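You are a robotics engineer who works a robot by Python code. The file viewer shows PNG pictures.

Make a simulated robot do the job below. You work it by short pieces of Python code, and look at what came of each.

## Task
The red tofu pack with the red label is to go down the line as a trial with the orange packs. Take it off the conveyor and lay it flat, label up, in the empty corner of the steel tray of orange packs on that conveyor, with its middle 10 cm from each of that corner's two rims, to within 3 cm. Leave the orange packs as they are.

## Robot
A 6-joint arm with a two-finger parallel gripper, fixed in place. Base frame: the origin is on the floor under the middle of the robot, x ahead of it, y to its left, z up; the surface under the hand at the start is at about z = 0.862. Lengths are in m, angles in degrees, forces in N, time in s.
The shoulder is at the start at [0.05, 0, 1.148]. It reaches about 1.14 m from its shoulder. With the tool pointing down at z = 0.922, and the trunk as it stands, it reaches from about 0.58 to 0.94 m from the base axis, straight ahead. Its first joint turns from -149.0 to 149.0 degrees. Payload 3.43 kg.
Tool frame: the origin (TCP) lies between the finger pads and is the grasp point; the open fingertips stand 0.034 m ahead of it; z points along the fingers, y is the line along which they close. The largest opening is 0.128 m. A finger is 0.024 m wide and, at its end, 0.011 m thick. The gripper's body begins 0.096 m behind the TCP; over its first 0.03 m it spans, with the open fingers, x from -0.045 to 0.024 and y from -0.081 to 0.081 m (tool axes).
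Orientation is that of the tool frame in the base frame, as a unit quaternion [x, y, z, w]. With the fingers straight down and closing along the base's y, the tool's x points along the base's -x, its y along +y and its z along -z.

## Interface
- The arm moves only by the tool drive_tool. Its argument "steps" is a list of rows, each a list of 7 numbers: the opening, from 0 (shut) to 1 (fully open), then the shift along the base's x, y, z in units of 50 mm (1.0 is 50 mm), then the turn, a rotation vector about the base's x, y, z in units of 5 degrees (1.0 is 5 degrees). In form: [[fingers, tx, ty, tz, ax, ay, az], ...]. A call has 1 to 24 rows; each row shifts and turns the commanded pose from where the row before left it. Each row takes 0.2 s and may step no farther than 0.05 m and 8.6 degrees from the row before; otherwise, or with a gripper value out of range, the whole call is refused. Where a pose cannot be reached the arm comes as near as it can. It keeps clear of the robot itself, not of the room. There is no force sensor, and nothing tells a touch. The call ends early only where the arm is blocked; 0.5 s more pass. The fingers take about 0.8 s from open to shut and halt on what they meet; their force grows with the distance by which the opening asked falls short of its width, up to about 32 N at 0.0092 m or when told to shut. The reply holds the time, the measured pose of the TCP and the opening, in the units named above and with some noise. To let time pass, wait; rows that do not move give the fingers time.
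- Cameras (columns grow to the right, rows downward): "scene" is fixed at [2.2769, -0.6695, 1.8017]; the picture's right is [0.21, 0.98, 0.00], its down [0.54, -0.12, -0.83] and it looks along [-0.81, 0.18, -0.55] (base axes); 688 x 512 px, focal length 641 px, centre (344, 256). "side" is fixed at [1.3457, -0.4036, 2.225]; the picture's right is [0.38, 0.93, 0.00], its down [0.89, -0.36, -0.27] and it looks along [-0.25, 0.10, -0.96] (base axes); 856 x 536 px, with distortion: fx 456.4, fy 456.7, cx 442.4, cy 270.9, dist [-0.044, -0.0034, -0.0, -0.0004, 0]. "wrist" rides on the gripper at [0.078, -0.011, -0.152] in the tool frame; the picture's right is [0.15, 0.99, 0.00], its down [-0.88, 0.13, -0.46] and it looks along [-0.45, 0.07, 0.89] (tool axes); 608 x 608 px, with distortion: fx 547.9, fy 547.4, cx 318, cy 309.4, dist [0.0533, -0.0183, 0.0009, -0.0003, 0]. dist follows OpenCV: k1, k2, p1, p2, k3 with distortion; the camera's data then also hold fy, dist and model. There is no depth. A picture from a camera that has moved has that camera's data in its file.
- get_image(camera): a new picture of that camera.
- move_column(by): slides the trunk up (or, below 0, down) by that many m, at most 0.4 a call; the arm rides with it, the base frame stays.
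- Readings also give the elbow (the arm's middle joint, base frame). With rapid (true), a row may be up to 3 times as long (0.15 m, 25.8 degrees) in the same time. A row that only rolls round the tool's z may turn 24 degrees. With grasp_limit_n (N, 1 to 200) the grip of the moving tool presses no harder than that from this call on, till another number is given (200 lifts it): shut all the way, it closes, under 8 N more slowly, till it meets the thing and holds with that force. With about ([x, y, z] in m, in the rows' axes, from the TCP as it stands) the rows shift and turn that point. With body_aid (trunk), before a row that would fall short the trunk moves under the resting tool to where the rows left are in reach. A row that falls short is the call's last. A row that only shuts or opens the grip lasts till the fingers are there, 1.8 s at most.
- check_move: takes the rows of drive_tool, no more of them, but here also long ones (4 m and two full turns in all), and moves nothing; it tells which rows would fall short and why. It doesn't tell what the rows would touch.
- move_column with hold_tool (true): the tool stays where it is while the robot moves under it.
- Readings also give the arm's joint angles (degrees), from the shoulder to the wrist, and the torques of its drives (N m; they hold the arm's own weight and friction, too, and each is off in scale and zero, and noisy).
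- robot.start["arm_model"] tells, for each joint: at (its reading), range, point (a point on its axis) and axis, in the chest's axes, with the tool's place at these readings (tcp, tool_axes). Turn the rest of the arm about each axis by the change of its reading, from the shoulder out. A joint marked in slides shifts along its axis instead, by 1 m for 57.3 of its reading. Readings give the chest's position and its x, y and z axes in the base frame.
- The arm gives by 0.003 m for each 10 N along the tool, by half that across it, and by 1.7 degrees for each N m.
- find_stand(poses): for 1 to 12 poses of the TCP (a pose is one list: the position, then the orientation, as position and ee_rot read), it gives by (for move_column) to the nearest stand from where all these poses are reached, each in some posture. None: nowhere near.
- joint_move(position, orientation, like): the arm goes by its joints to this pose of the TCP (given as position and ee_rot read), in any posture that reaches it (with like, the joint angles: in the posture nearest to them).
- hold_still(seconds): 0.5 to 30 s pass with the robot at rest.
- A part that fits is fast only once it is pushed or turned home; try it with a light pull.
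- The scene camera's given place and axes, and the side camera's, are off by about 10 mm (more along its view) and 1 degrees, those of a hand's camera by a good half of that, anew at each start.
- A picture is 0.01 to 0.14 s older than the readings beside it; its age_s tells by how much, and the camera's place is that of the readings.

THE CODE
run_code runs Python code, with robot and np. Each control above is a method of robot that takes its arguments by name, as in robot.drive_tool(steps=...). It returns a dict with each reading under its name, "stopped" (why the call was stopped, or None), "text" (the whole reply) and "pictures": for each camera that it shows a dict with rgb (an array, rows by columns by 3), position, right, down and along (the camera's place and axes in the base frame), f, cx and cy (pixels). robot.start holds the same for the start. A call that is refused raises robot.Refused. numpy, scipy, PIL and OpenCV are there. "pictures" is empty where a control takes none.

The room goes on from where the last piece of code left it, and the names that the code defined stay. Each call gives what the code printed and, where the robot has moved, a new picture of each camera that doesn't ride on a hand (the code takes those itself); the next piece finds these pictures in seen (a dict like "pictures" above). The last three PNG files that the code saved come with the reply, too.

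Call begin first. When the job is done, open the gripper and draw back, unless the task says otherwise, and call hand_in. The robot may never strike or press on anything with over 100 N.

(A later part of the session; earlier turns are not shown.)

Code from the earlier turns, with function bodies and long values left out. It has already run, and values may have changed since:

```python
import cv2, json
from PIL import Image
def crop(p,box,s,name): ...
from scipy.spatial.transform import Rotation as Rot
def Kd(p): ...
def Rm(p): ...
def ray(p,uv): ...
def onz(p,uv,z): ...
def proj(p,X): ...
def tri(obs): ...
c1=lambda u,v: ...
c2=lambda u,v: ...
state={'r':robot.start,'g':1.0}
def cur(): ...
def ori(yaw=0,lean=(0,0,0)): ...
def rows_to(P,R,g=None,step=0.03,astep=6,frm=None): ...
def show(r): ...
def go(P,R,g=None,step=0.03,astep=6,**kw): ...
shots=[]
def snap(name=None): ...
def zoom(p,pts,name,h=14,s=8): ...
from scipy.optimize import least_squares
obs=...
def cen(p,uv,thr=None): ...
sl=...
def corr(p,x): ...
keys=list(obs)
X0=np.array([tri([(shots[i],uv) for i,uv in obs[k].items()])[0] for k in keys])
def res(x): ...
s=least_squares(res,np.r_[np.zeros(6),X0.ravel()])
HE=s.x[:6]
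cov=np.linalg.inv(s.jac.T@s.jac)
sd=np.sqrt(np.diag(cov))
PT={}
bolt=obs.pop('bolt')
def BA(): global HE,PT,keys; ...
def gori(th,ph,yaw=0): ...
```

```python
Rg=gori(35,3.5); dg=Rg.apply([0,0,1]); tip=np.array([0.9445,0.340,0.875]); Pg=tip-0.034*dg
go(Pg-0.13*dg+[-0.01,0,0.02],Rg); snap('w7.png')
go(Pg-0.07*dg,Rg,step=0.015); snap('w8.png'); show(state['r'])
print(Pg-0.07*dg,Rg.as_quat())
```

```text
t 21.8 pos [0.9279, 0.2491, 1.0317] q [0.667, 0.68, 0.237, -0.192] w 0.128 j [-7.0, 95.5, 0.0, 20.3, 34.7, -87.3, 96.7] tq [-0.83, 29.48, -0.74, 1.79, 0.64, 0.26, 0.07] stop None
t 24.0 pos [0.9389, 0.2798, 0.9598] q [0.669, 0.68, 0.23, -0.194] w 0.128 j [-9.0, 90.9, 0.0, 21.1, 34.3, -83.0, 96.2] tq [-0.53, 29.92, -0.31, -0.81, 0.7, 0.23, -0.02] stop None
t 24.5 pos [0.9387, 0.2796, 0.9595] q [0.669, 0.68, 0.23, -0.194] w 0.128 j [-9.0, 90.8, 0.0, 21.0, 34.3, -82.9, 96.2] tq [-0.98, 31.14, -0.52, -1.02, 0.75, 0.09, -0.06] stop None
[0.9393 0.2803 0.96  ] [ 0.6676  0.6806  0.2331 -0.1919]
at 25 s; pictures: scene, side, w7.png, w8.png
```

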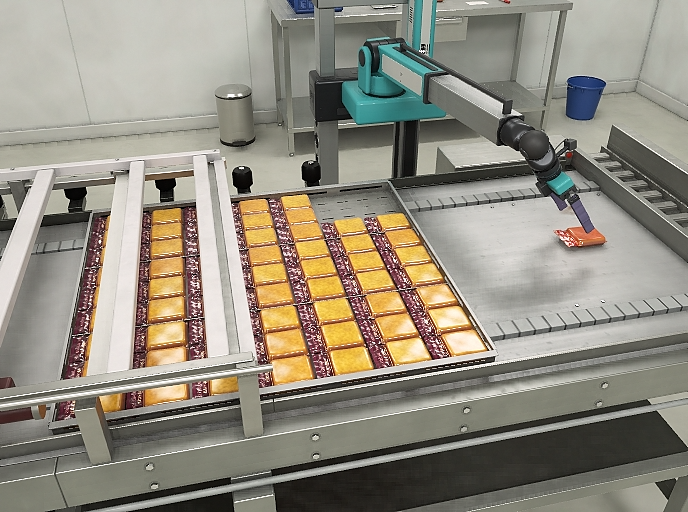

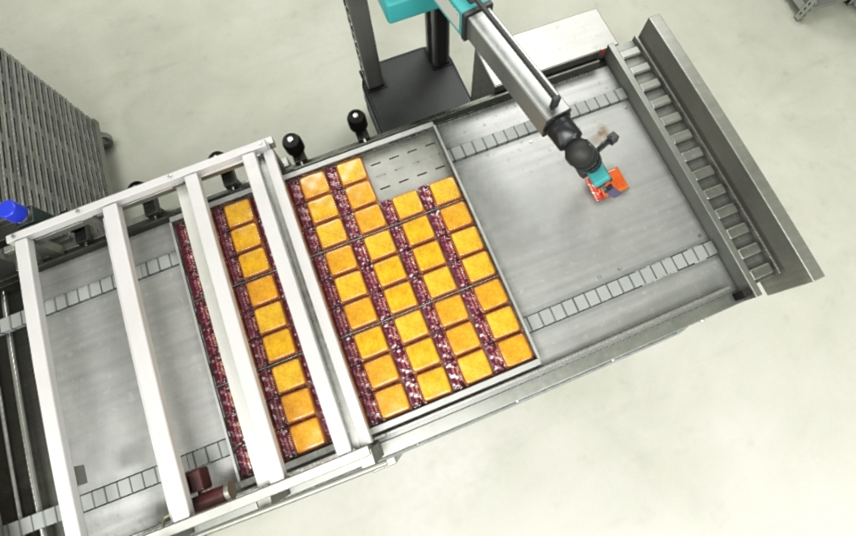

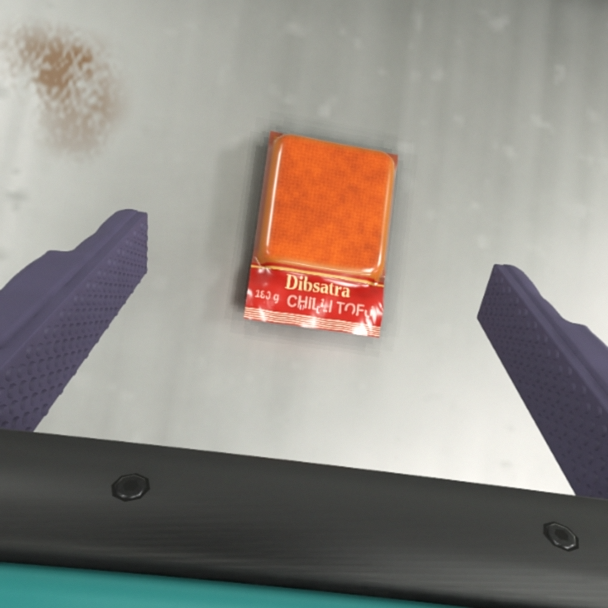

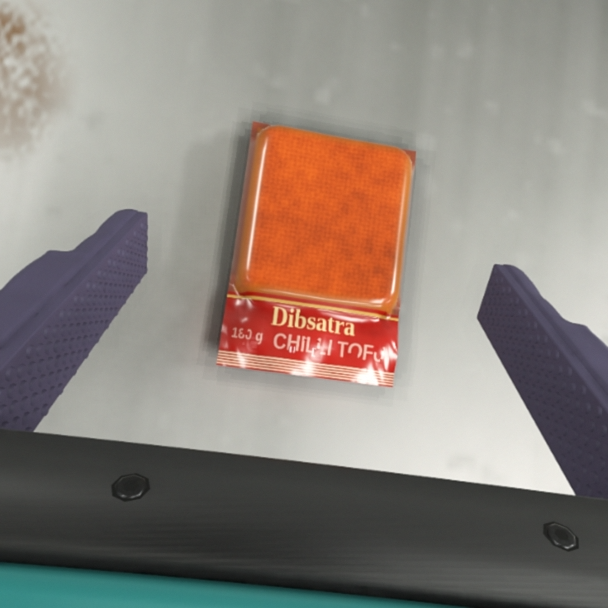

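```python
new={'A':{7:(243.5,317),8:(216.5,364)},'B':{7:(379.5,337),8:(393,387)},'C':{7:(271,131.5),8:(252,122)},'D':{7:(398,155),8:(416,151)}}
Image.fromarray(np.vstack([zoom(shots[i],[new[k][i] for k in 'ABCD'],'') for i in (7,8)])).save('z.png')
for k in new: obs[k].update(new[k])
obs['bolt']={0:bolt[0],2:bolt[2]}
BA()
# conveyor height from texture: rust stain, by plane homography correlation
def ortho(p,z,x0,x1,y0,y1,res=0.0005):
    xs=np.arange(x0,x1,res);ys=np.arange(y0,y1,res)
    X,Y=np.meshgrid(xs,ys,indexing='ij')
    uv=proj(p,np.c_[X.ravel(),Y.ravel(),np.full(X.size,z)]).reshape(len(xs),len(ys),2).astype(np.float32)
    return cv2.remap(p['rgb'],uv[...,0],uv[...,1],cv2.INTER_LINEAR)
def hp(im):
    g=im.astype(float); g=g[...,0]-g[...,2]*1.5; return cv2.GaussianBlur(g,(0,0),1)-cv2.GaussianBlur(g,(0,0),6)
def sweep(ids,box,zs):
    out=[]
    for z in zs:
        ims=[hp(ortho(corr(shots[i],HE),z,*box)).ravel() for i in ids]
        C=np.corrcoef(ims); out.append(C[np.triu_indices(len(ids),1)].mean())
    return zs[int(np.argmax(out))],max(out)
print('stain',sweep([0,3,7],(0.775,0.825,0.36,0.40),np.arange(.85,.875,.001)))
print('top',sweep([1,3,7,8],(0.92,0.97,0.31,0.36),np.arange(.875,.905,.001)))
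```

```text
[ 0.0255 -0.0633  0.1094] [-0.001   0.0009 -0.0051] 1.0860832807620286
[0.1284 0.1165 0.1027] [0.0008 0.0008 0.0006]
A [0.9038 0.2606 0.8785] [0.9033 0.2596 0.8811] [0.0004 0.0003 0.0008]
B [0.9867 0.2599 0.8754] [0.9864 0.2591 0.8787] [0.0006 0.0003 0.0011]
C [0.9046 0.3792 0.8731] [0.9038 0.3791 0.8753] [0.0003 0.0003 0.0007]
D [0.9865 0.3784 0.8742] [0.9865 0.3786 0.8763] [0.0004 0.0004 0.0008]
s11 [ 0.6016 -0.1575  0.8745] [ 0.6006 -0.1567  0.878 ] [0.0004 0.0004 0.0019]
s12 [ 0.6011 -0.2199  0.8748] [ 0.6002 -0.2194  0.8783] [0.0004 0.0007 0.0021]
s13 [ 0.6004 -0.2818  0.8759] [ 0.5998 -0.2816  0.8792] [0.0005 0.0012 0.0024]
s14 [ 0.5989 -0.3403  0.8822] [ 0.5986 -0.342   0.8827] [0.001  0.0038 0.0063]
s31 [ 0.6909 -0.1583  0.8731] [ 0.6903 -0.1573  0.8765] [0.0007 0.0005 0.0019]
s32 [ 0.6901 -0.2209  0.874 ] [ 0.6896 -0.2202  0.8773] [0.0008 0.0008 0.0021]
s33 [ 0.6895 -0.2833  0.8741] [ 0.6892 -0.2829  0.8775] [0.0009 0.0012 0.0024]
s34 [ 0.6856 -0.3409  0.8819] [ 0.6867 -0.3426  0.8821] [0.0026 0.004  0.0066]
rimout [ 0.5456 -0.1272  0.907 ] [ 0.5443 -0.1264  0.9107] [0.0003 0.0003 0.0015]
rimin [ 0.5618 -0.1303  0.9076] [ 0.5606 -0.1295  0.9114] [0.0003 0.0003 0.0015]
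bolt [0.7138 0.2307 0.8568] [0.7126 0.2305 0.8626] [0.0004 0.0006 0.0017]
[[143.0838 272.4425]
 [143.1371 210.2003]
 [477.4603 317.2953]
 [495.7983 260.192 ]]
[[149.2907 270.3564]
 [149.8238 209.6106]
 [475.4877 314.8531]
 [493.4125 259.0705]]
stain (np.float64(0.864), np.float64(0.8403393229762064))
top (np.float64(0.889), np.float64(0.5517764928017802))
at 25 s; pictures: z.png
```

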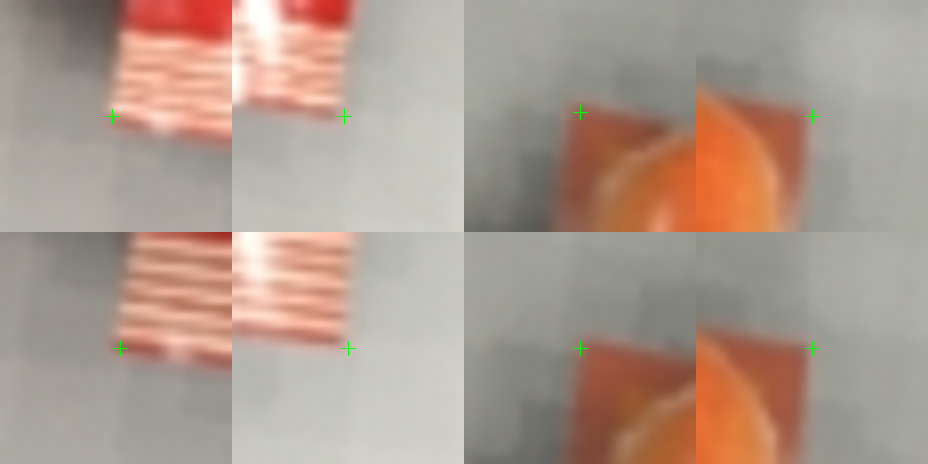

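```python
tip=np.array([0.945,0.340,0.8765]); Pg=tip-0.034*dg
print(robot.check_move(steps=rows_to(Pg,Rg,step=.01))['text'])
go(Pg-0.02*dg,Rg,g=0.87,step=0.012)
state['r']=robot.hold_still(seconds=0.5); show(state['r'])
go(Pg,Rg,step=0.005)
snap('w9.png'); show(state['r'])
P,R=cur(); print('goal',Pg,'tips',P+R.apply([[x,y,0.034] for y in(-.066,.066) for x in (-.012,.012)]))
```

```text
every row is in reach
t 26.0 pos [0.9391, 0.3098, 0.9198] q [0.668, 0.679, 0.237, -0.192] w 0.1111 j [-10.8, 88.3, 0.0, 21.4, 34.6, -79.3, 95.8] tq [-1.73, 30.96, -0.24, -1.17, 0.67, 0.26, 0.02] stop None
t 26.5 pos [0.9392, 0.31, 0.9198] q [0.668, 0.679, 0.237, -0.191] w 0.1111 j [-10.8, 88.3, 0.0, 21.4, 34.6, -79.2, 95.8] tq [-0.64, 30.99, -0.62, -1.89, 0.78, 0.15, 0.0] stop None
t 27.3 pos [0.9419, 0.3141, 0.9133] q [0.668, 0.679, 0.237, -0.192] w 0.1111 j [-11.1, 87.7, 0.0, 21.5, 34.6, -78.6, 95.7] tq [-0.89, 30.95, -0.82, -2.42, 0.71, 0.25, -0.01] stop None
t 27.8 pos [0.9419, 0.3139, 0.9136] q [0.668, 0.679, 0.237, -0.191] w 0.1111 j [-11.1, 87.7, 0.0, 21.5, 34.6, -78.6, 95.7] tq [-1.14, 31.22, -0.56, -1.96, 0.69, 0.16, 0.04] stop None
goal [0.9433 0.3205 0.9043] tips [[0.8784 0.324  0.8746]
 [0.8776 0.3436 0.8884]
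 [1.0101 0.3234 0.8834]
 [1.0093 0.343  0.8972]]
at 28 s; pictures: scene, side, w9.png
```

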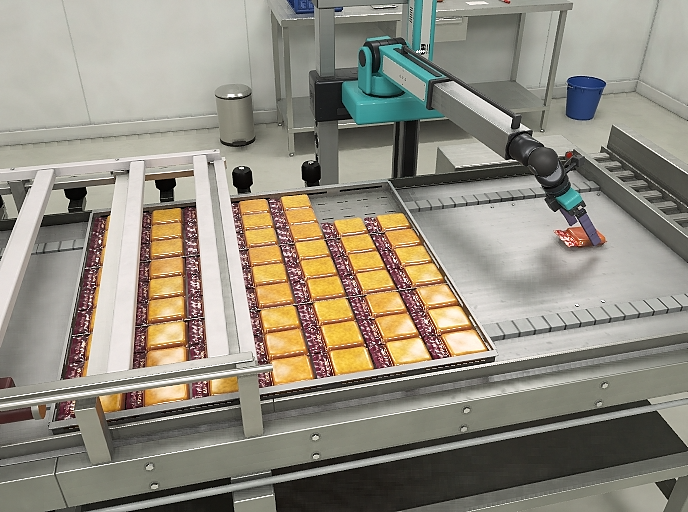

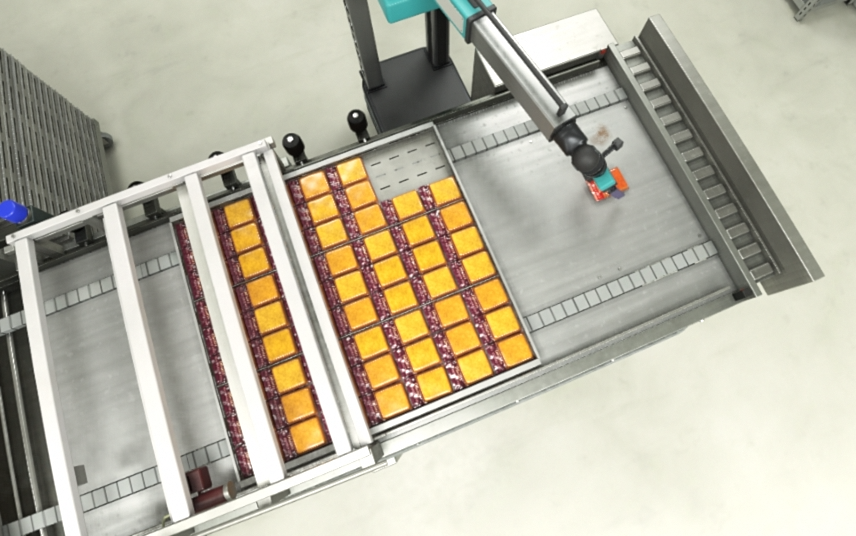

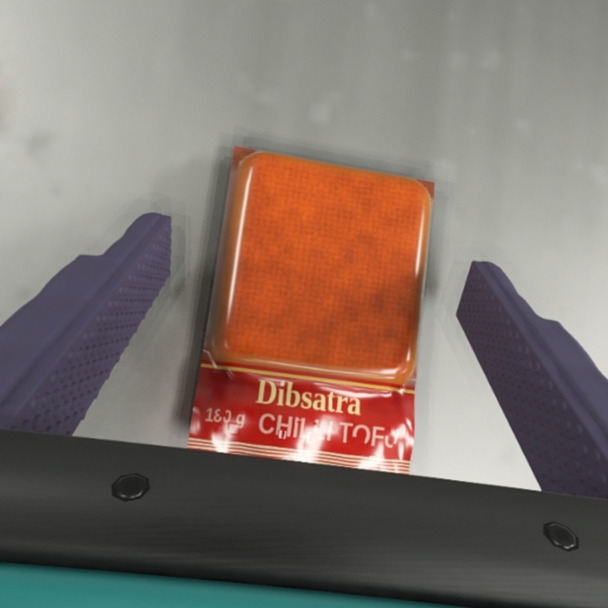

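```python
for th,ph,dx in [(35,3.5,0),(35,3.5,-.002),(35,4,0),(35,4.5,0),(37,3.5,0),(37,4,0),(38,3.5,-.001),(40,3.5,0),(40,3,-.001),(42,3,-.001)]:
    R=gori(th,ph); d=R.apply([0,0,1]); t=np.array([0.945+dx,0.340,0.8765]); P=t-0.034*d
    print(th,ph,dx,P,round(np.linalg.norm(P-.246*d-[.05,0,1.1485]),4),robot.check_move(steps=rows_to(P,R,step=.005))['text'][:150])
```

```text
35 3.5 0 [0.9433 0.3205 0.9043] 0.9001 would fall short: row 3 (row 3: joint 3 at its end (1 is at the shoulder); short by 0.005 m and 0.0 degrees; no clear posture reaches the last pose fr
35 3.5 -0.002 [0.9413 0.3205 0.9043] 0.8982 every row is in reach
35 4 0 [0.9431 0.3205 0.9043] 0.8982 every row is in reach
35 4.5 0 [0.9428 0.3205 0.9043] 0.8962 every row is in reach
37 3.5 0 [0.9433 0.3195 0.9036] 0.8992 would fall short: row 3 (row 3: joint 3 at its end (1 is at the shoulder); short by 0.005 m and 1.0 degrees; no clear posture reaches the last pose fr
37 4 0 [0.9431 0.3195 0.9036] 0.8973 every row is in reach
38 3.5 -0.001 [0.9424 0.3191 0.9032] 0.8978 every row is in reach
40 3.5 0 [0.9434 0.3181 0.9025] 0.8982 every row is in reach
40 3 -0.001 [0.9426 0.3181 0.9025] 0.899 every row is in reach
42 3 -0.001 [0.9427 0.3172 0.9017] 0.8985 every row is in reach
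at 28 s; pictures: scene, side
```

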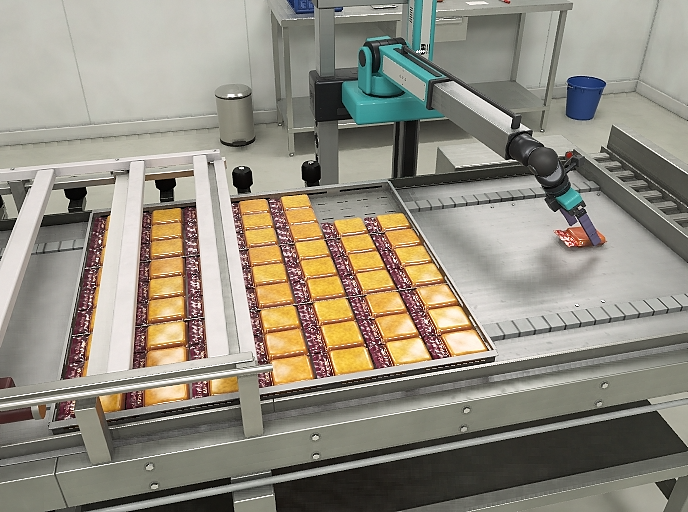

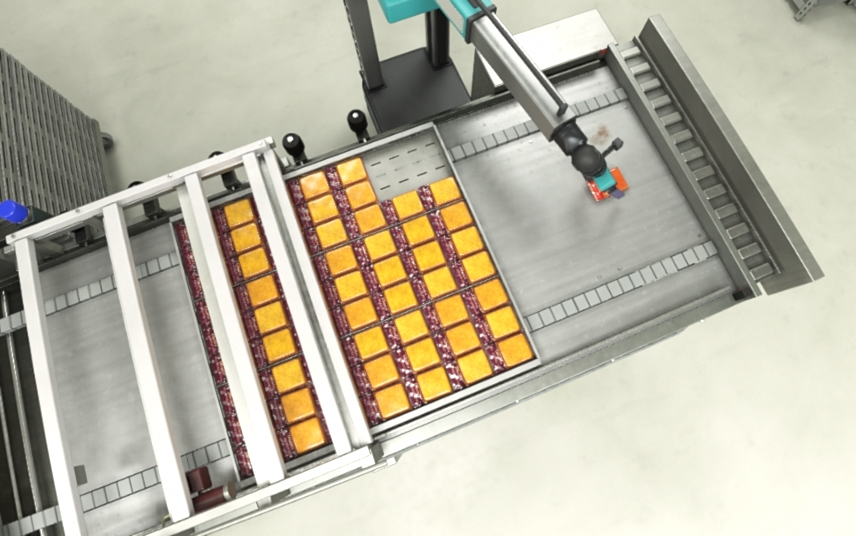

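```python
Rg=gori(38,3.5); dg=Rg.apply([0,0,1]); tip=np.array([0.9435,0.340,0.877]); Pg=tip-0.034*dg
r=go(Pg,Rg,step=0.004); print(r['text'][:300])
snap('w9.png'); show(state['r'])
P,R=cur(); print('goal',Pg,'tips',P+R.apply([[x,y,0.034] for y in(-.066,.066) for x in (-.012,.012)]))
```

```text
t 29.1 pos [0.9398, 0.3174, 0.9024] q [0.66, 0.677, 0.253, -0.207] w 0.1111 j [-10.8, 86.6, 0.0, 21.5, 37.4, -77.8, 94.0] tq [-0.89, 30.65, -0.23, -2.57, 0.8, 0.16, 0.03] stop None
time: 29.1
position: [0.9398, 0.3174, 0.9024]
ee_rot: [0.66, 0.677, 0.253, -0.207]
gripper_width: 0.1111
joint angles: [-10.8, 86.6, 0.0, 21.5, 37.4, -77.8, 94.0]
joint torques: [-0.89, 30.65, -0.23, -2.57, 0.8, 0.16, 0.03]
elbow: [0.8296, 0.1456, 1.1009]
joints allow a turn about the tool's z of: [
t 29.6 pos [0.9398, 0.3176, 0.9024] q [0.66, 0.677, 0.253, -0.207] w 0.1111 j [-10.8, 86.6, 0.0, 21.5, 37.4, -77.8, 94.0] tq [-0.76, 31.3, -0.62, -2.24, 0.72, 0.15, 0.07] stop None
goal [0.9419 0.3191 0.9037] tips [[0.8763 0.329  0.8637]
 [0.8753 0.3479 0.8785]
 [1.008  0.3292 0.8729]
 [1.0069 0.3481 0.8876]]
at 30 s; pictures: scene, side, w9.png
```

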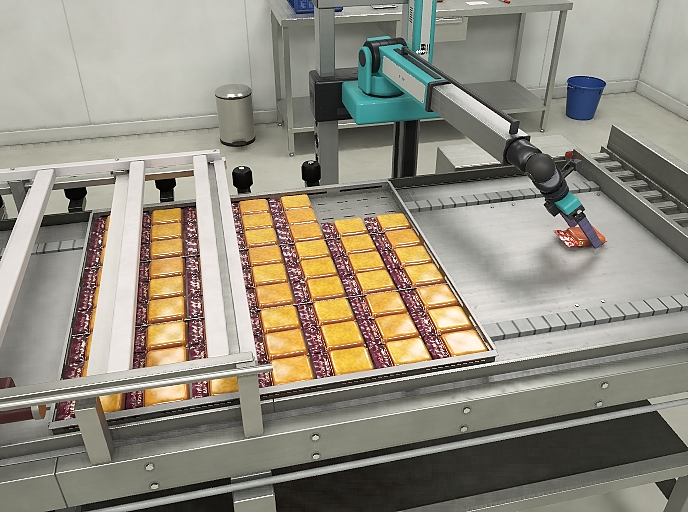

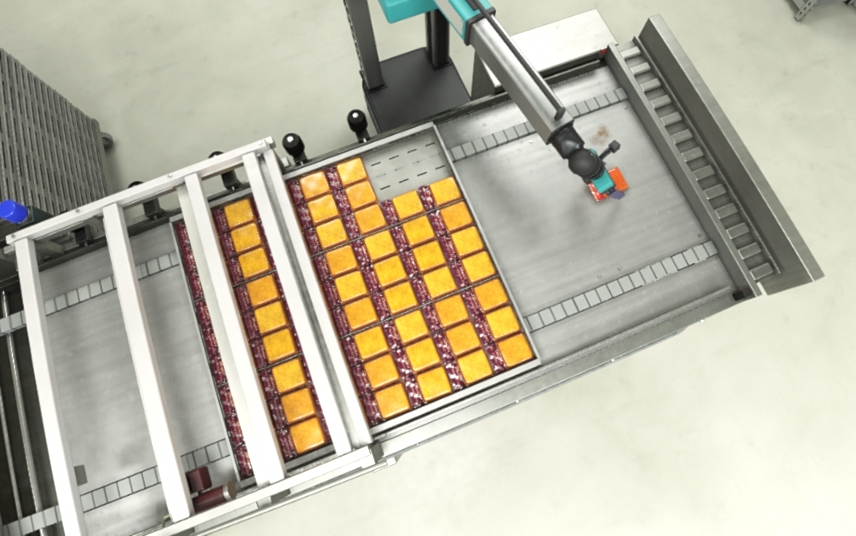

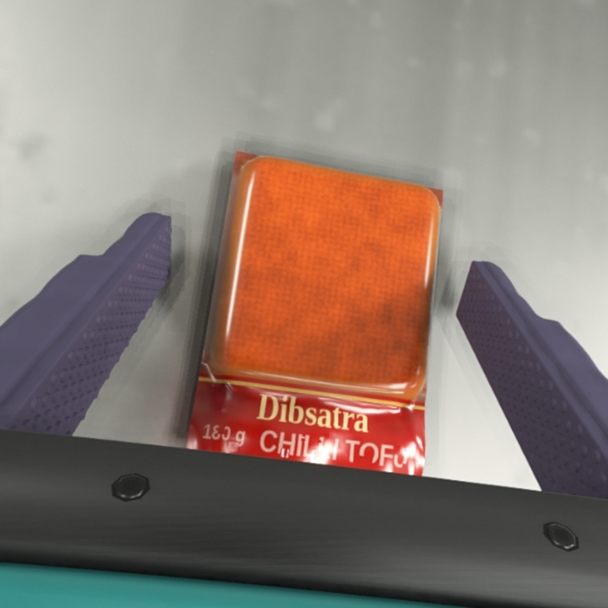

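```python
r=robot.drive_tool(steps=[[0,0,0,0,0,0,0]]+[[0,0,0,0,0,0,0]]*3,grasp_limit_n=12); state['r']=r; state['g']=0.0; show(r)
pG=snap('w10.png'); show(state['r'])
```

```text
t 34.4 pos [0.9397, 0.3177, 0.9028] q [0.66, 0.677, 0.25, -0.208] w 0.0702 j [-10.8, 86.7, 0.0, 21.5, 37.4, -78.0, 94.2] tq [-0.57, 30.67, -0.59, -3.29, 0.68, 0.03, 0.1] stop None
t 34.9 pos [0.9396, 0.3178, 0.9029] q [0.66, 0.677, 0.25, -0.207] w 0.0701 j [-10.8, 86.7, 0.0, 21.5, 37.3, -77.9, 94.2] tq [-0.25, 29.7, -0.91, -2.54, 0.72, 0.17, -0.03] stop None
at 35 s; pictures: scene, side, w10.png
```

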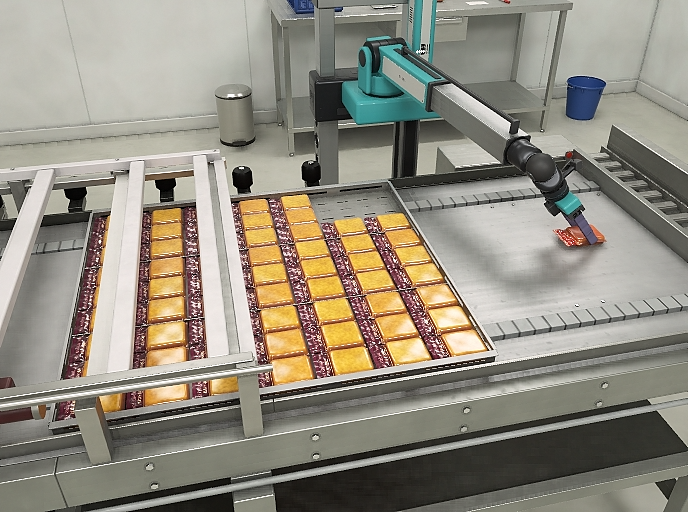

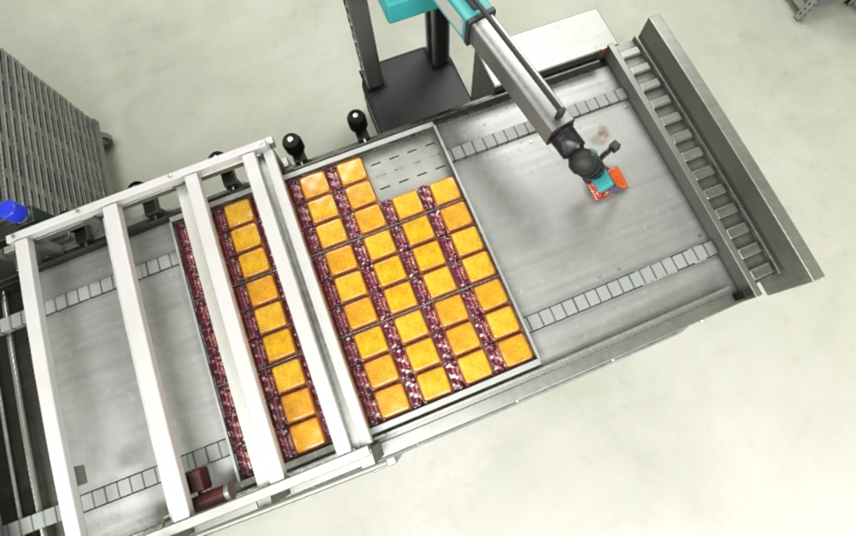

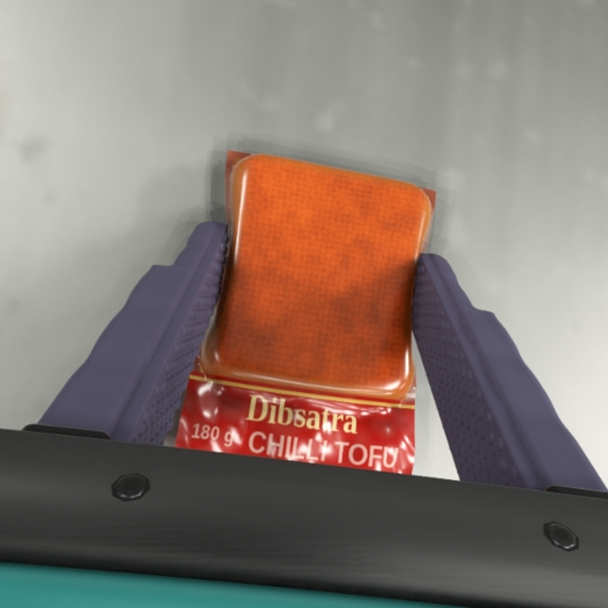

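```python
Pgr,Rgr=cur()
go(Pgr+[-0.005,-0.003,0.02],Rgr,step=0.005)
state['r']=robot.hold_still(seconds=1.0)
pL=snap('w11.png'); show(state['r'])
sc=robot.get_image(camera='scene')['pictures']['scene']; crop(sc,(530,180,640,270),8,'c1.png')
```

```text
t 37.0 pos [0.9373, 0.3159, 0.9225] q [0.658, 0.679, 0.247, -0.211] w 0.073 j [-10.6, 88.0, 0.0, 21.4, 37.2, -79.6, 94.7] tq [-0.82, 30.73, -0.8, -1.61, 0.8, 0.15, 0.01] stop None
t 39.8 pos [0.9368, 0.316, 0.9222] q [0.658, 0.679, 0.246, -0.211] w 0.0311 j [-10.6, 87.9, 0.0, 21.4, 37.2, -79.6, 94.7] tq [-1.05, 30.3, -0.85, -1.85, 0.81, 0.23, 0.07] stop None
at 41 s; pictures: scene, side, w11.png, c1.png
```

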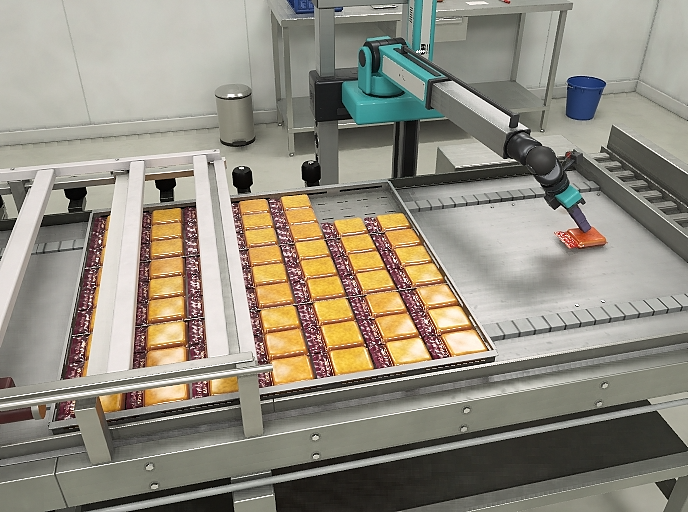

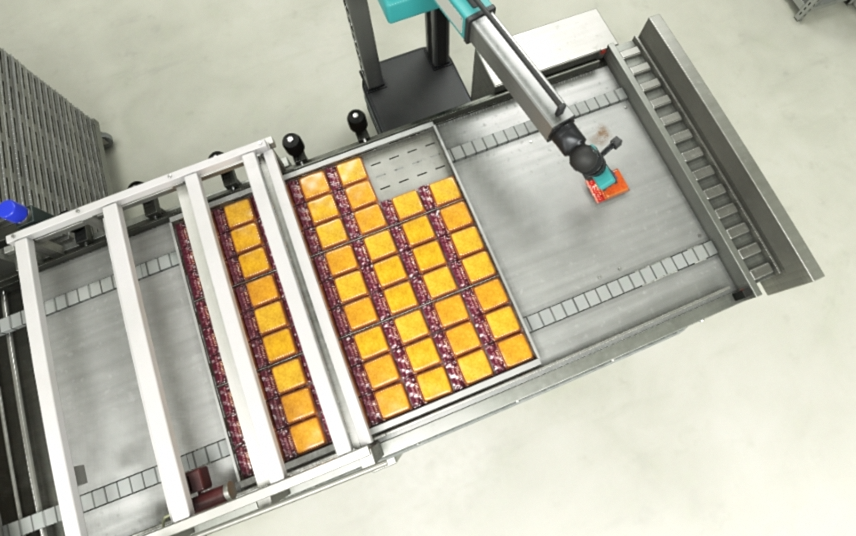

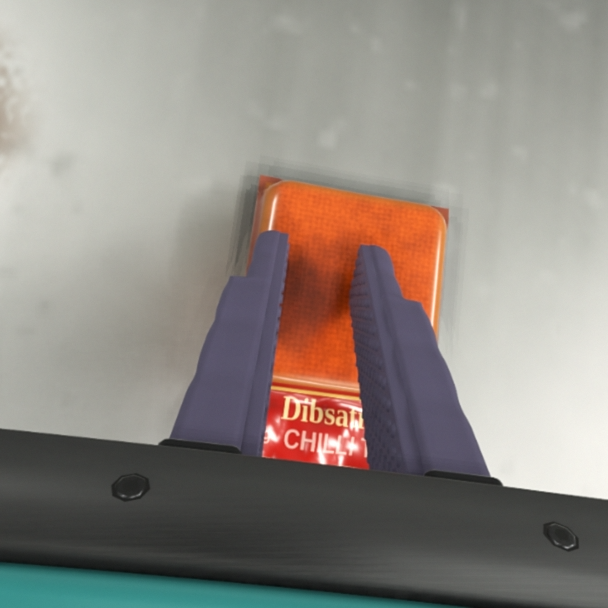

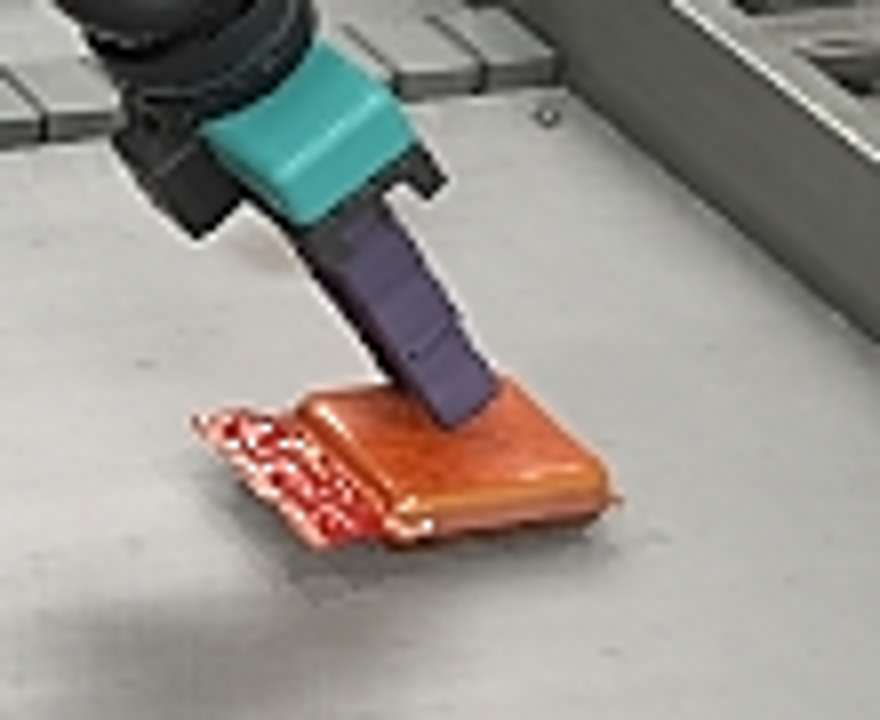

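```python
P,R=cur()
go(P+[-0.003,-0.012,0.025],R,g=0.24,step=0.008)
r=robot.drive_tool(steps=[[1,0,0,0,0,0,0]]); state['r']=r; state['g']=1.0
P,R=cur(); go(P+[0,-0.015,0.015],R)
p=snap('w12.png'); show(state['r']); print(len(shots)-1)
```

```text
t 42.8 pos [0.9338, 0.3026, 0.9481] q [0.658, 0.679, 0.246, -0.211] w 0.0302 j [-9.9, 89.6, 0.0, 21.1, 37.1, -81.4, 95.1] tq [-0.91, 30.8, -0.3, -1.21, 0.8, 0.09, 0.0] stop None
t 44.6 pos [0.9336, 0.2893, 0.9619] q [0.658, 0.679, 0.246, -0.211] w 0.1278 j [-9.0, 90.5, 0.0, 20.9, 37.2, -82.6, 94.9] tq [-0.24, 29.86, -0.46, -0.58, 0.71, 0.13, -0.04] stop None
t 45.1 pos [0.9335, 0.289, 0.9619] q [0.658, 0.679, 0.246, -0.211] w 0.1278 j [-9.0, 90.5, 0.0, 20.9, 37.2, -82.7, 94.9] tq [-1.09, 31.2, 0.24, -0.42, 0.77, 0.16, -0.01] stop None
13
at 45 s; pictures: scene, side, w12.png
```

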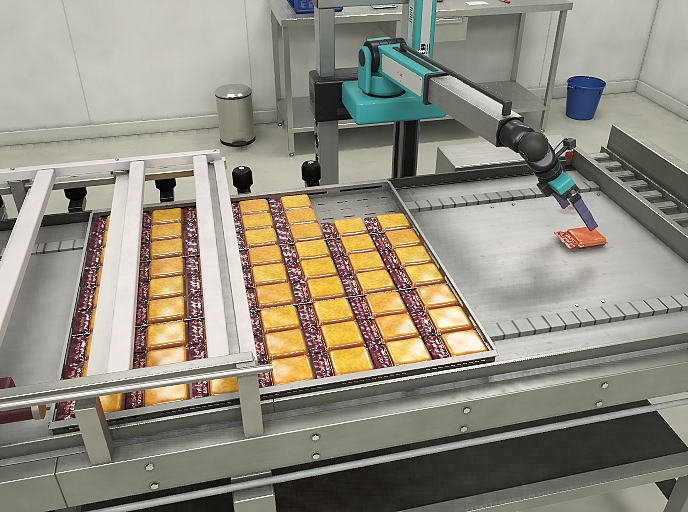

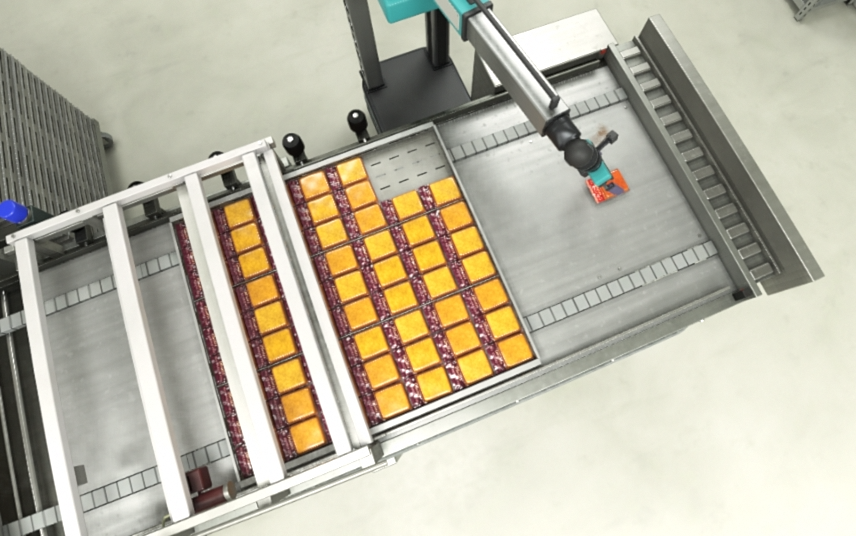

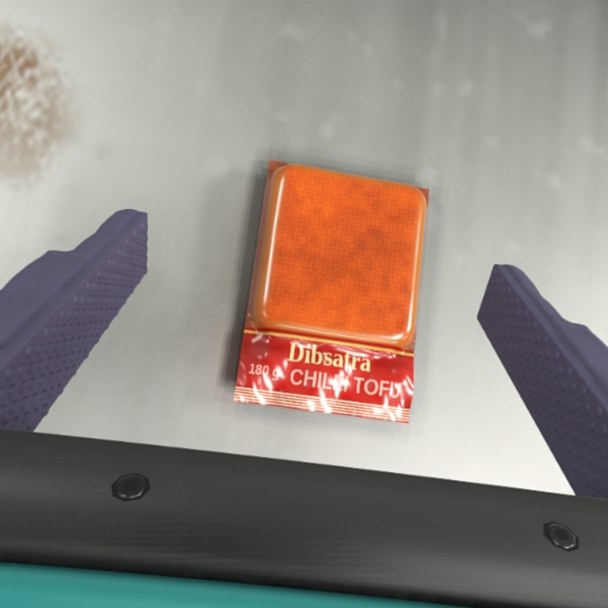

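```python
pc=corr(shots[-1],HE)
cs=np.array([onz(pc,uv,z) for uv,z in [((233.5,402),.88),((409.5,423),.88),((269,160),.876),((429,189),.876)]]); print(cs,cs.mean(0))
Rg=gori(38,4); dg=Rg.apply([0,0,1]); tip=np.array([0.944,0.340,0.879]); Pg=tip-0.034*dg
print(robot.check_move(steps=rows_to(Pg,Rg,step=.01))['text'])
go(Pg-0.02*dg,Rg,step=0.012)
state['r']=robot.hold_still(seconds=0.5)
go(Pg,Rg,step=0.005)
snap('w9.png'); show(state['r'])
P,R=cur(); print('goal',Pg,'tips',P+R.apply([[x,y,0.034] for y in(-.07,.07) for x in (-.012,.012)]))
```

```text
[[0.9111 0.2566 0.88  ]
 [0.9935 0.2575 0.88  ]
 [0.9101 0.3765 0.876 ]
 [0.9934 0.3769 0.876 ]] [0.952  0.3169 0.878 ]
every row is in reach
t 46.4 pos [0.9401, 0.3063, 0.9201] q [0.661, 0.675, 0.256, -0.204] w 0.1278 j [-10.0, 87.8, 0.0, 21.2, 37.5, -78.6, 94.1] tq [-0.52, 29.87, -0.04, -1.96, 0.84, 0.14, 0.09] stop None
t 48.0 pos [0.944, 0.3177, 0.9076] q [0.661, 0.675, 0.255, -0.206] w 0.1278 j [-10.8, 87.0, 0.0, 21.6, 37.5, -77.6, 94.2] tq [-0.87, 30.97, -0.89, -2.87, 0.8, 0.23, 0.07] stop None
t 48.5 pos [0.9439, 0.3175, 0.9077] q [0.661, 0.675, 0.255, -0.206] w 0.1278 j [-10.7, 87.0, 0.0, 21.5, 37.5, -77.6, 94.2] tq [-0.98, 30.61, -0.87, -2.42, 0.73, 0.16, -0.04] stop None
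goal [0.9421 0.3191 0.9057] tips [[0.8766 0.3293 0.8686]
 [0.8756 0.3482 0.8834]
 [1.0162 0.3287 0.8787]
 [1.0152 0.3476 0.8934]]
at 49 s; pictures: scene, side, w9.png
```

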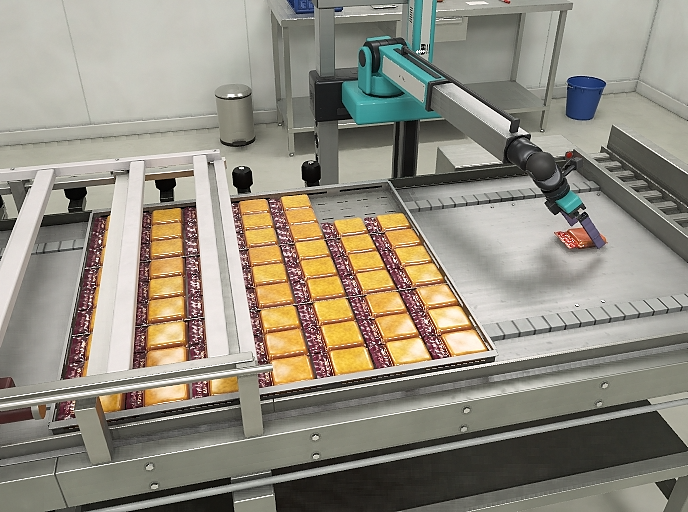

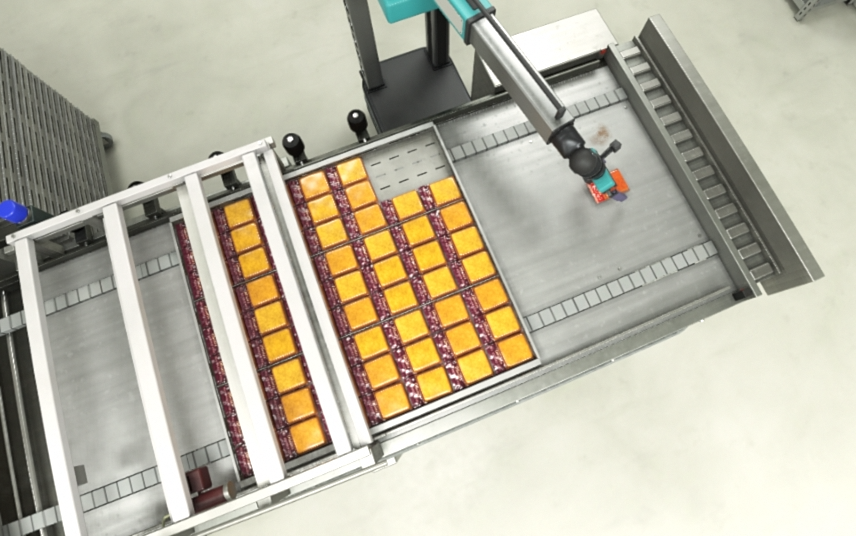

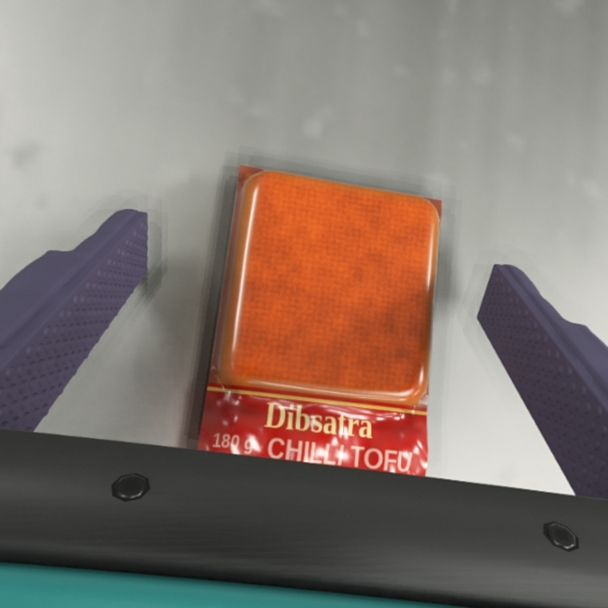

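```python
P,R=cur()
go(P+[-0.001,0,-0.003],R)
r=robot.drive_tool(steps=[[g,0,0,0,0,0,0] for g in (0.85,0.72,0.65,0.6,0.6)]); state['r']=r; state['g']=0.6; show(r)
def tips():
    P,R=cur(); h=state['r']['gripper_width']/2+0.005
    return P+R.apply([[x,y,0.034] for y in(-h,h) for x in (-.012,.012)])
print(tips())
R2=gori(36,0); tip=np.array([0.915,0.320,0.8745]); P2=tip-0.034*R2.apply([0,0,1])
print(robot.check_move(steps=rows_to(P2,R2,step=.005))['text'])
go(P2,R2,step=0.005)
snap('w9.png'); show(state['r']); print(tips())
```

```text
t 49.1 pos [0.9418, 0.3188, 0.9042] q [0.66, 0.675, 0.256, -0.206] w 0.1278 j [-10.8, 86.8, 0.0, 21.5, 37.5, -77.4, 94.1] tq [0.13, 30.64, -0.66, -2.17, 0.83, 0.1, -0.03] stop None
t 53.7 pos [0.9419, 0.3188, 0.9038] q [0.66, 0.675, 0.257, -0.205] w 0.0772 j [-10.8, 86.8, 0.0, 21.4, 37.5, -77.3, 94.1] tq [-0.7, 30.66, -0.19, -2.96, 0.64, 0.03, -0.03] stop None
[[0.9011 0.3306 0.8664]
 [0.9    0.3494 0.8812]
 [0.988  0.3302 0.8731]
 [0.987  0.3491 0.8879]]
every row is in reach
t 55.5 pos [0.9159, 0.2985, 0.9022] q [0.672, 0.673, 0.218, -0.221] w 0.0775 j [-10.1, 87.0, 0.0, 20.7, 35.9, -81.8, 96.4] tq [-0.83, 28.58, -0.57, -2.71, 0.21, -0.14, 0.03] stop None
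t 56.0 pos [0.9161, 0.2987, 0.9022] q [0.672, 0.673, 0.217, -0.22] w 0.0775 j [-10.1, 87.0, 0.0, 20.7, 35.9, -81.9, 96.4] tq [-0.4, 28.5, -0.79, -2.43, 0.36, -0.11, 0.13] stop None
[[0.8722 0.3089 0.8678]
 [0.8722 0.3283 0.8819]
 [0.9597 0.3091 0.8675]
 [0.9597 0.3285 0.8816]]
at 56 s; pictures: scene, side, w9.png
```

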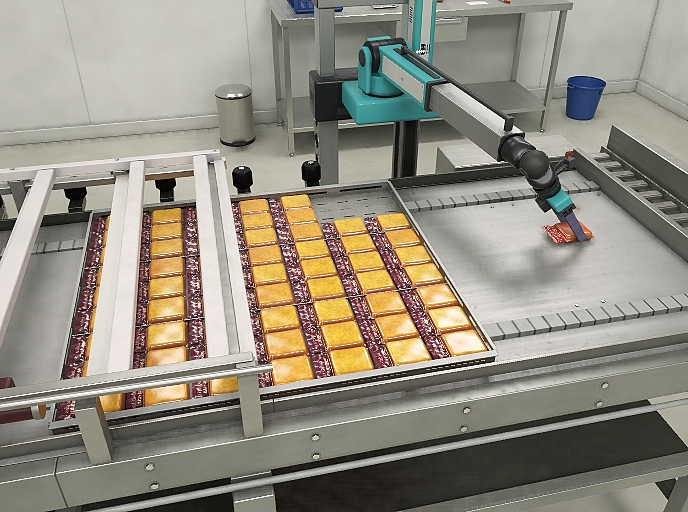

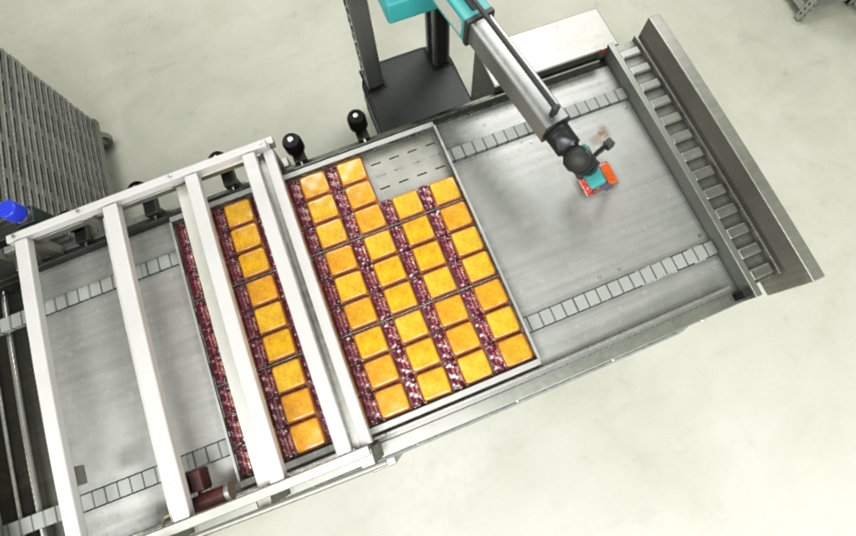

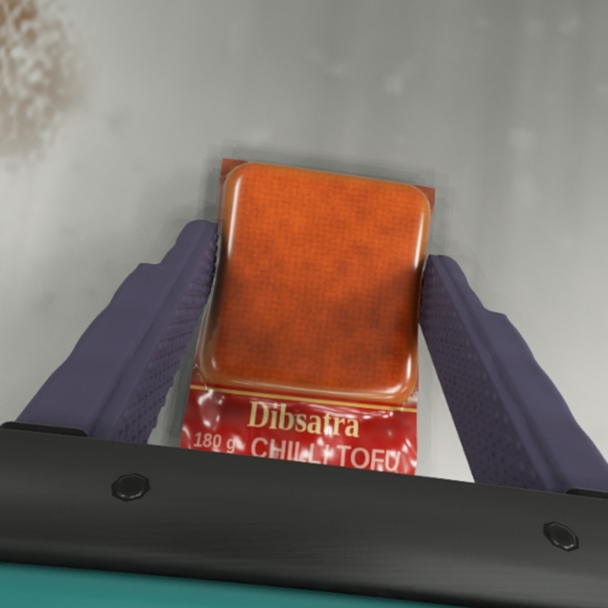

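```python
P,R=cur()
go(P+[-0.056,-0.065,-0.001],R,step=0.008)
r=robot.drive_tool(steps=[[0.9,0,0,0,0,0,0]]); state['r']=r; state['g']=0.9; show(r)
P,R=cur()
go(P+[0,0,0.045],R,step=0.015)
go((0.86,0.25,0.97),ori(-90),step=0.015)
p=snap('w13.png'); show(state['r'])
```

```text
t 58.5 pos [0.8607, 0.2346, 0.9014] q [0.672, 0.673, 0.218, -0.22] w 0.0775 j [-6.3, 86.7, 0.0, 17.1, 36.1, -83.8, 93.1] tq [0.3, 27.03, -0.87, -2.52, 0.33, -0.19, 0.09] stop None
t 59.5 pos [0.8608, 0.2347, 0.9007] q [0.672, 0.673, 0.218, -0.22] w 0.1155 j [-6.3, 86.7, 0.0, 17.1, 36.1, -83.8, 93.1] tq [-0.33, 27.75, -0.23, -2.81, 0.75, 0.09, -0.06] stop None
t 60.8 pos [0.8586, 0.2337, 0.9495] q [0.672, 0.673, 0.217, -0.219] w 0.1155 j [-6.3, 89.9, 0.0, 16.9, 35.9, -86.5, 95.0] tq [-1.55, 29.11, -0.26, -0.45, 0.94, 0.15, 0.1] stop None
t 62.5 pos [0.86, 0.2501, 0.9679] q [0.708, 0.707, 0.0, 0.0] w 0.1155 j [-17.2, 94.4, 0.0, 19.0, 0.0, -94.4, 107.3] tq [-0.27, 29.8, -0.3, 0.74, 0.07, 0.1, 0.02] stop None
t 63.0 pos [0.86, 0.2505, 0.9678] q [0.708, 0.707, 0.0, 0.0] w 0.1155 j [-17.2, 94.4, 0.0, 19.0, 0.1, -94.3, 107.3] tq [-0.34, 29.08, -0.52, 0.94, 0.02, -0.01, -0.04] stop None
at 63 s; pictures: scene, side, w13.png
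```

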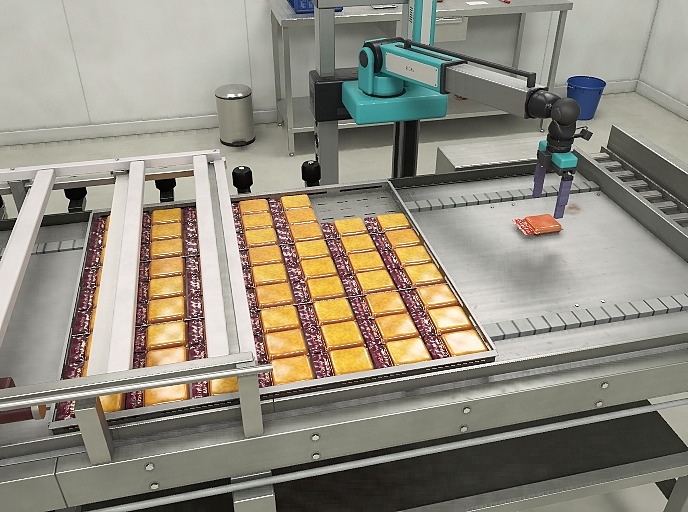

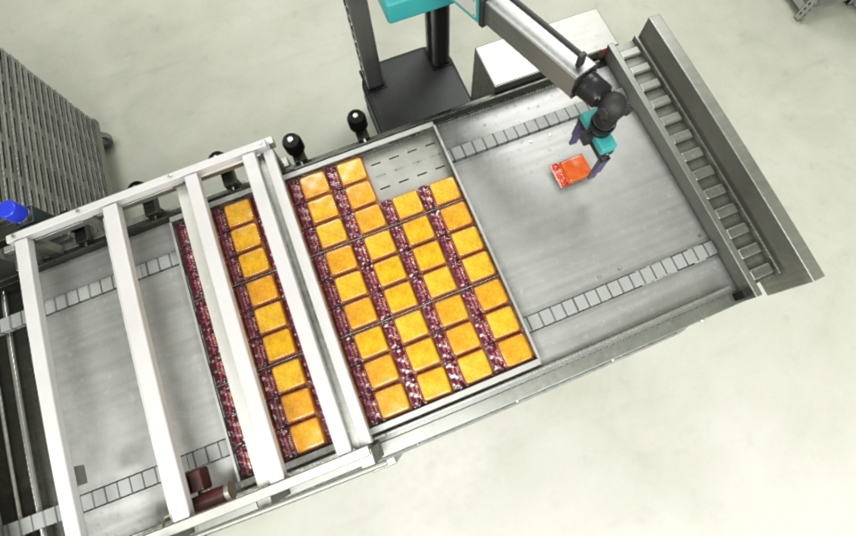

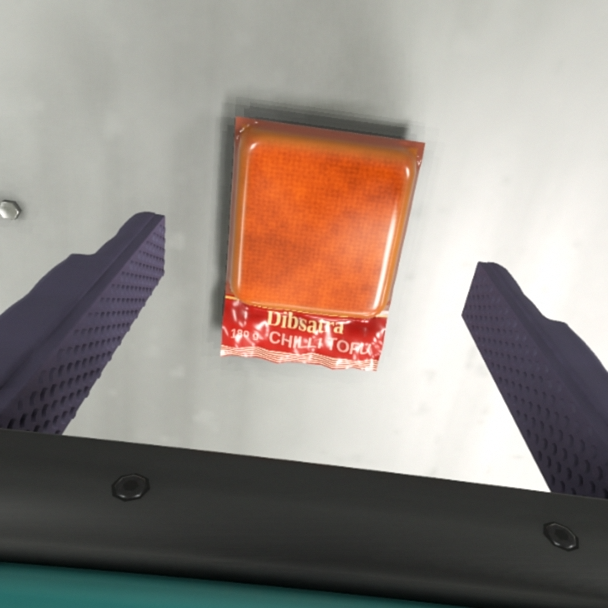

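```python
pc=corr(shots[-1],HE)
cs=np.array([onz(pc,uv,z) for uv,z in [((220.5,356),.88),((377,372),.88),((235.5,116),.876),((425,142.5),.876),((225,296),.878),((389,316),.878)]]); print(cs,cs[:4].mean(0),cs[2:].mean(0))
e=(cs[2]+cs[3]-cs[0]-cs[1]); yaw=np.degrees(np.arctan2(-e[0],e[1])); print(yaw)
cb=cs[2:].mean(0)
Rv=ori(-90+yaw)
go((cb[0],cb[1]-0.001,0.915),Rv,step=0.015)
state['r']=robot.hold_still(seconds=0.5)
go((cb[0],cb[1]-0.001,0.8995),Rv,step=0.004)
snap('w14.png'); show(state['r']); print(tips())
```

```text
[[0.8201 0.172  0.88  ]
 [0.903  0.1742 0.88  ]
 [0.818  0.2916 0.876 ]
 [0.9011 0.2929 0.876 ]
 [0.8197 0.2061 0.878 ]
 [0.9029 0.2071 0.878 ]] [0.8606 0.2327 0.878 ] [0.8604 0.2494 0.877 ]
0.9416435757225218
t 64.3 pos [0.8609, 0.2492, 0.9139] q [0.703, 0.711, 0.0, 0.001] w 0.1155 j [-17.0, 90.8, 0.0, 18.8, -0.1, -90.9, 106.3] tq [-1.49, 29.89, -0.2, -0.33, 0.04, -0.04, 0.13] stop None
t 65.9 pos [0.8607, 0.2491, 0.8985] q [0.7, 0.714, -0.002, 0.0] w 0.1155 j [-17.1, 89.8, 0.0, 18.8, -0.1, -89.9, 105.9] tq [-0.35, 29.53, -0.45, -0.72, 0.04, 0.06, -0.03] stop None
t 66.4 pos [0.8606, 0.249, 0.8987] q [0.7, 0.714, -0.002, 0.0] w 0.1155 j [-17.1, 89.8, 0.0, 18.8, -0.1, -89.9, 105.9] tq [-0.7, 29.29, -0.52, -1.53, 0.0, 0.04, -0.02] stop None
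[[0.798  0.2357 0.8649]
 [0.7975 0.2597 0.8648]
 [0.9235 0.2381 0.8646]
 [0.923  0.2621 0.8645]]
at 66 s; pictures: scene, side, w14.png
```

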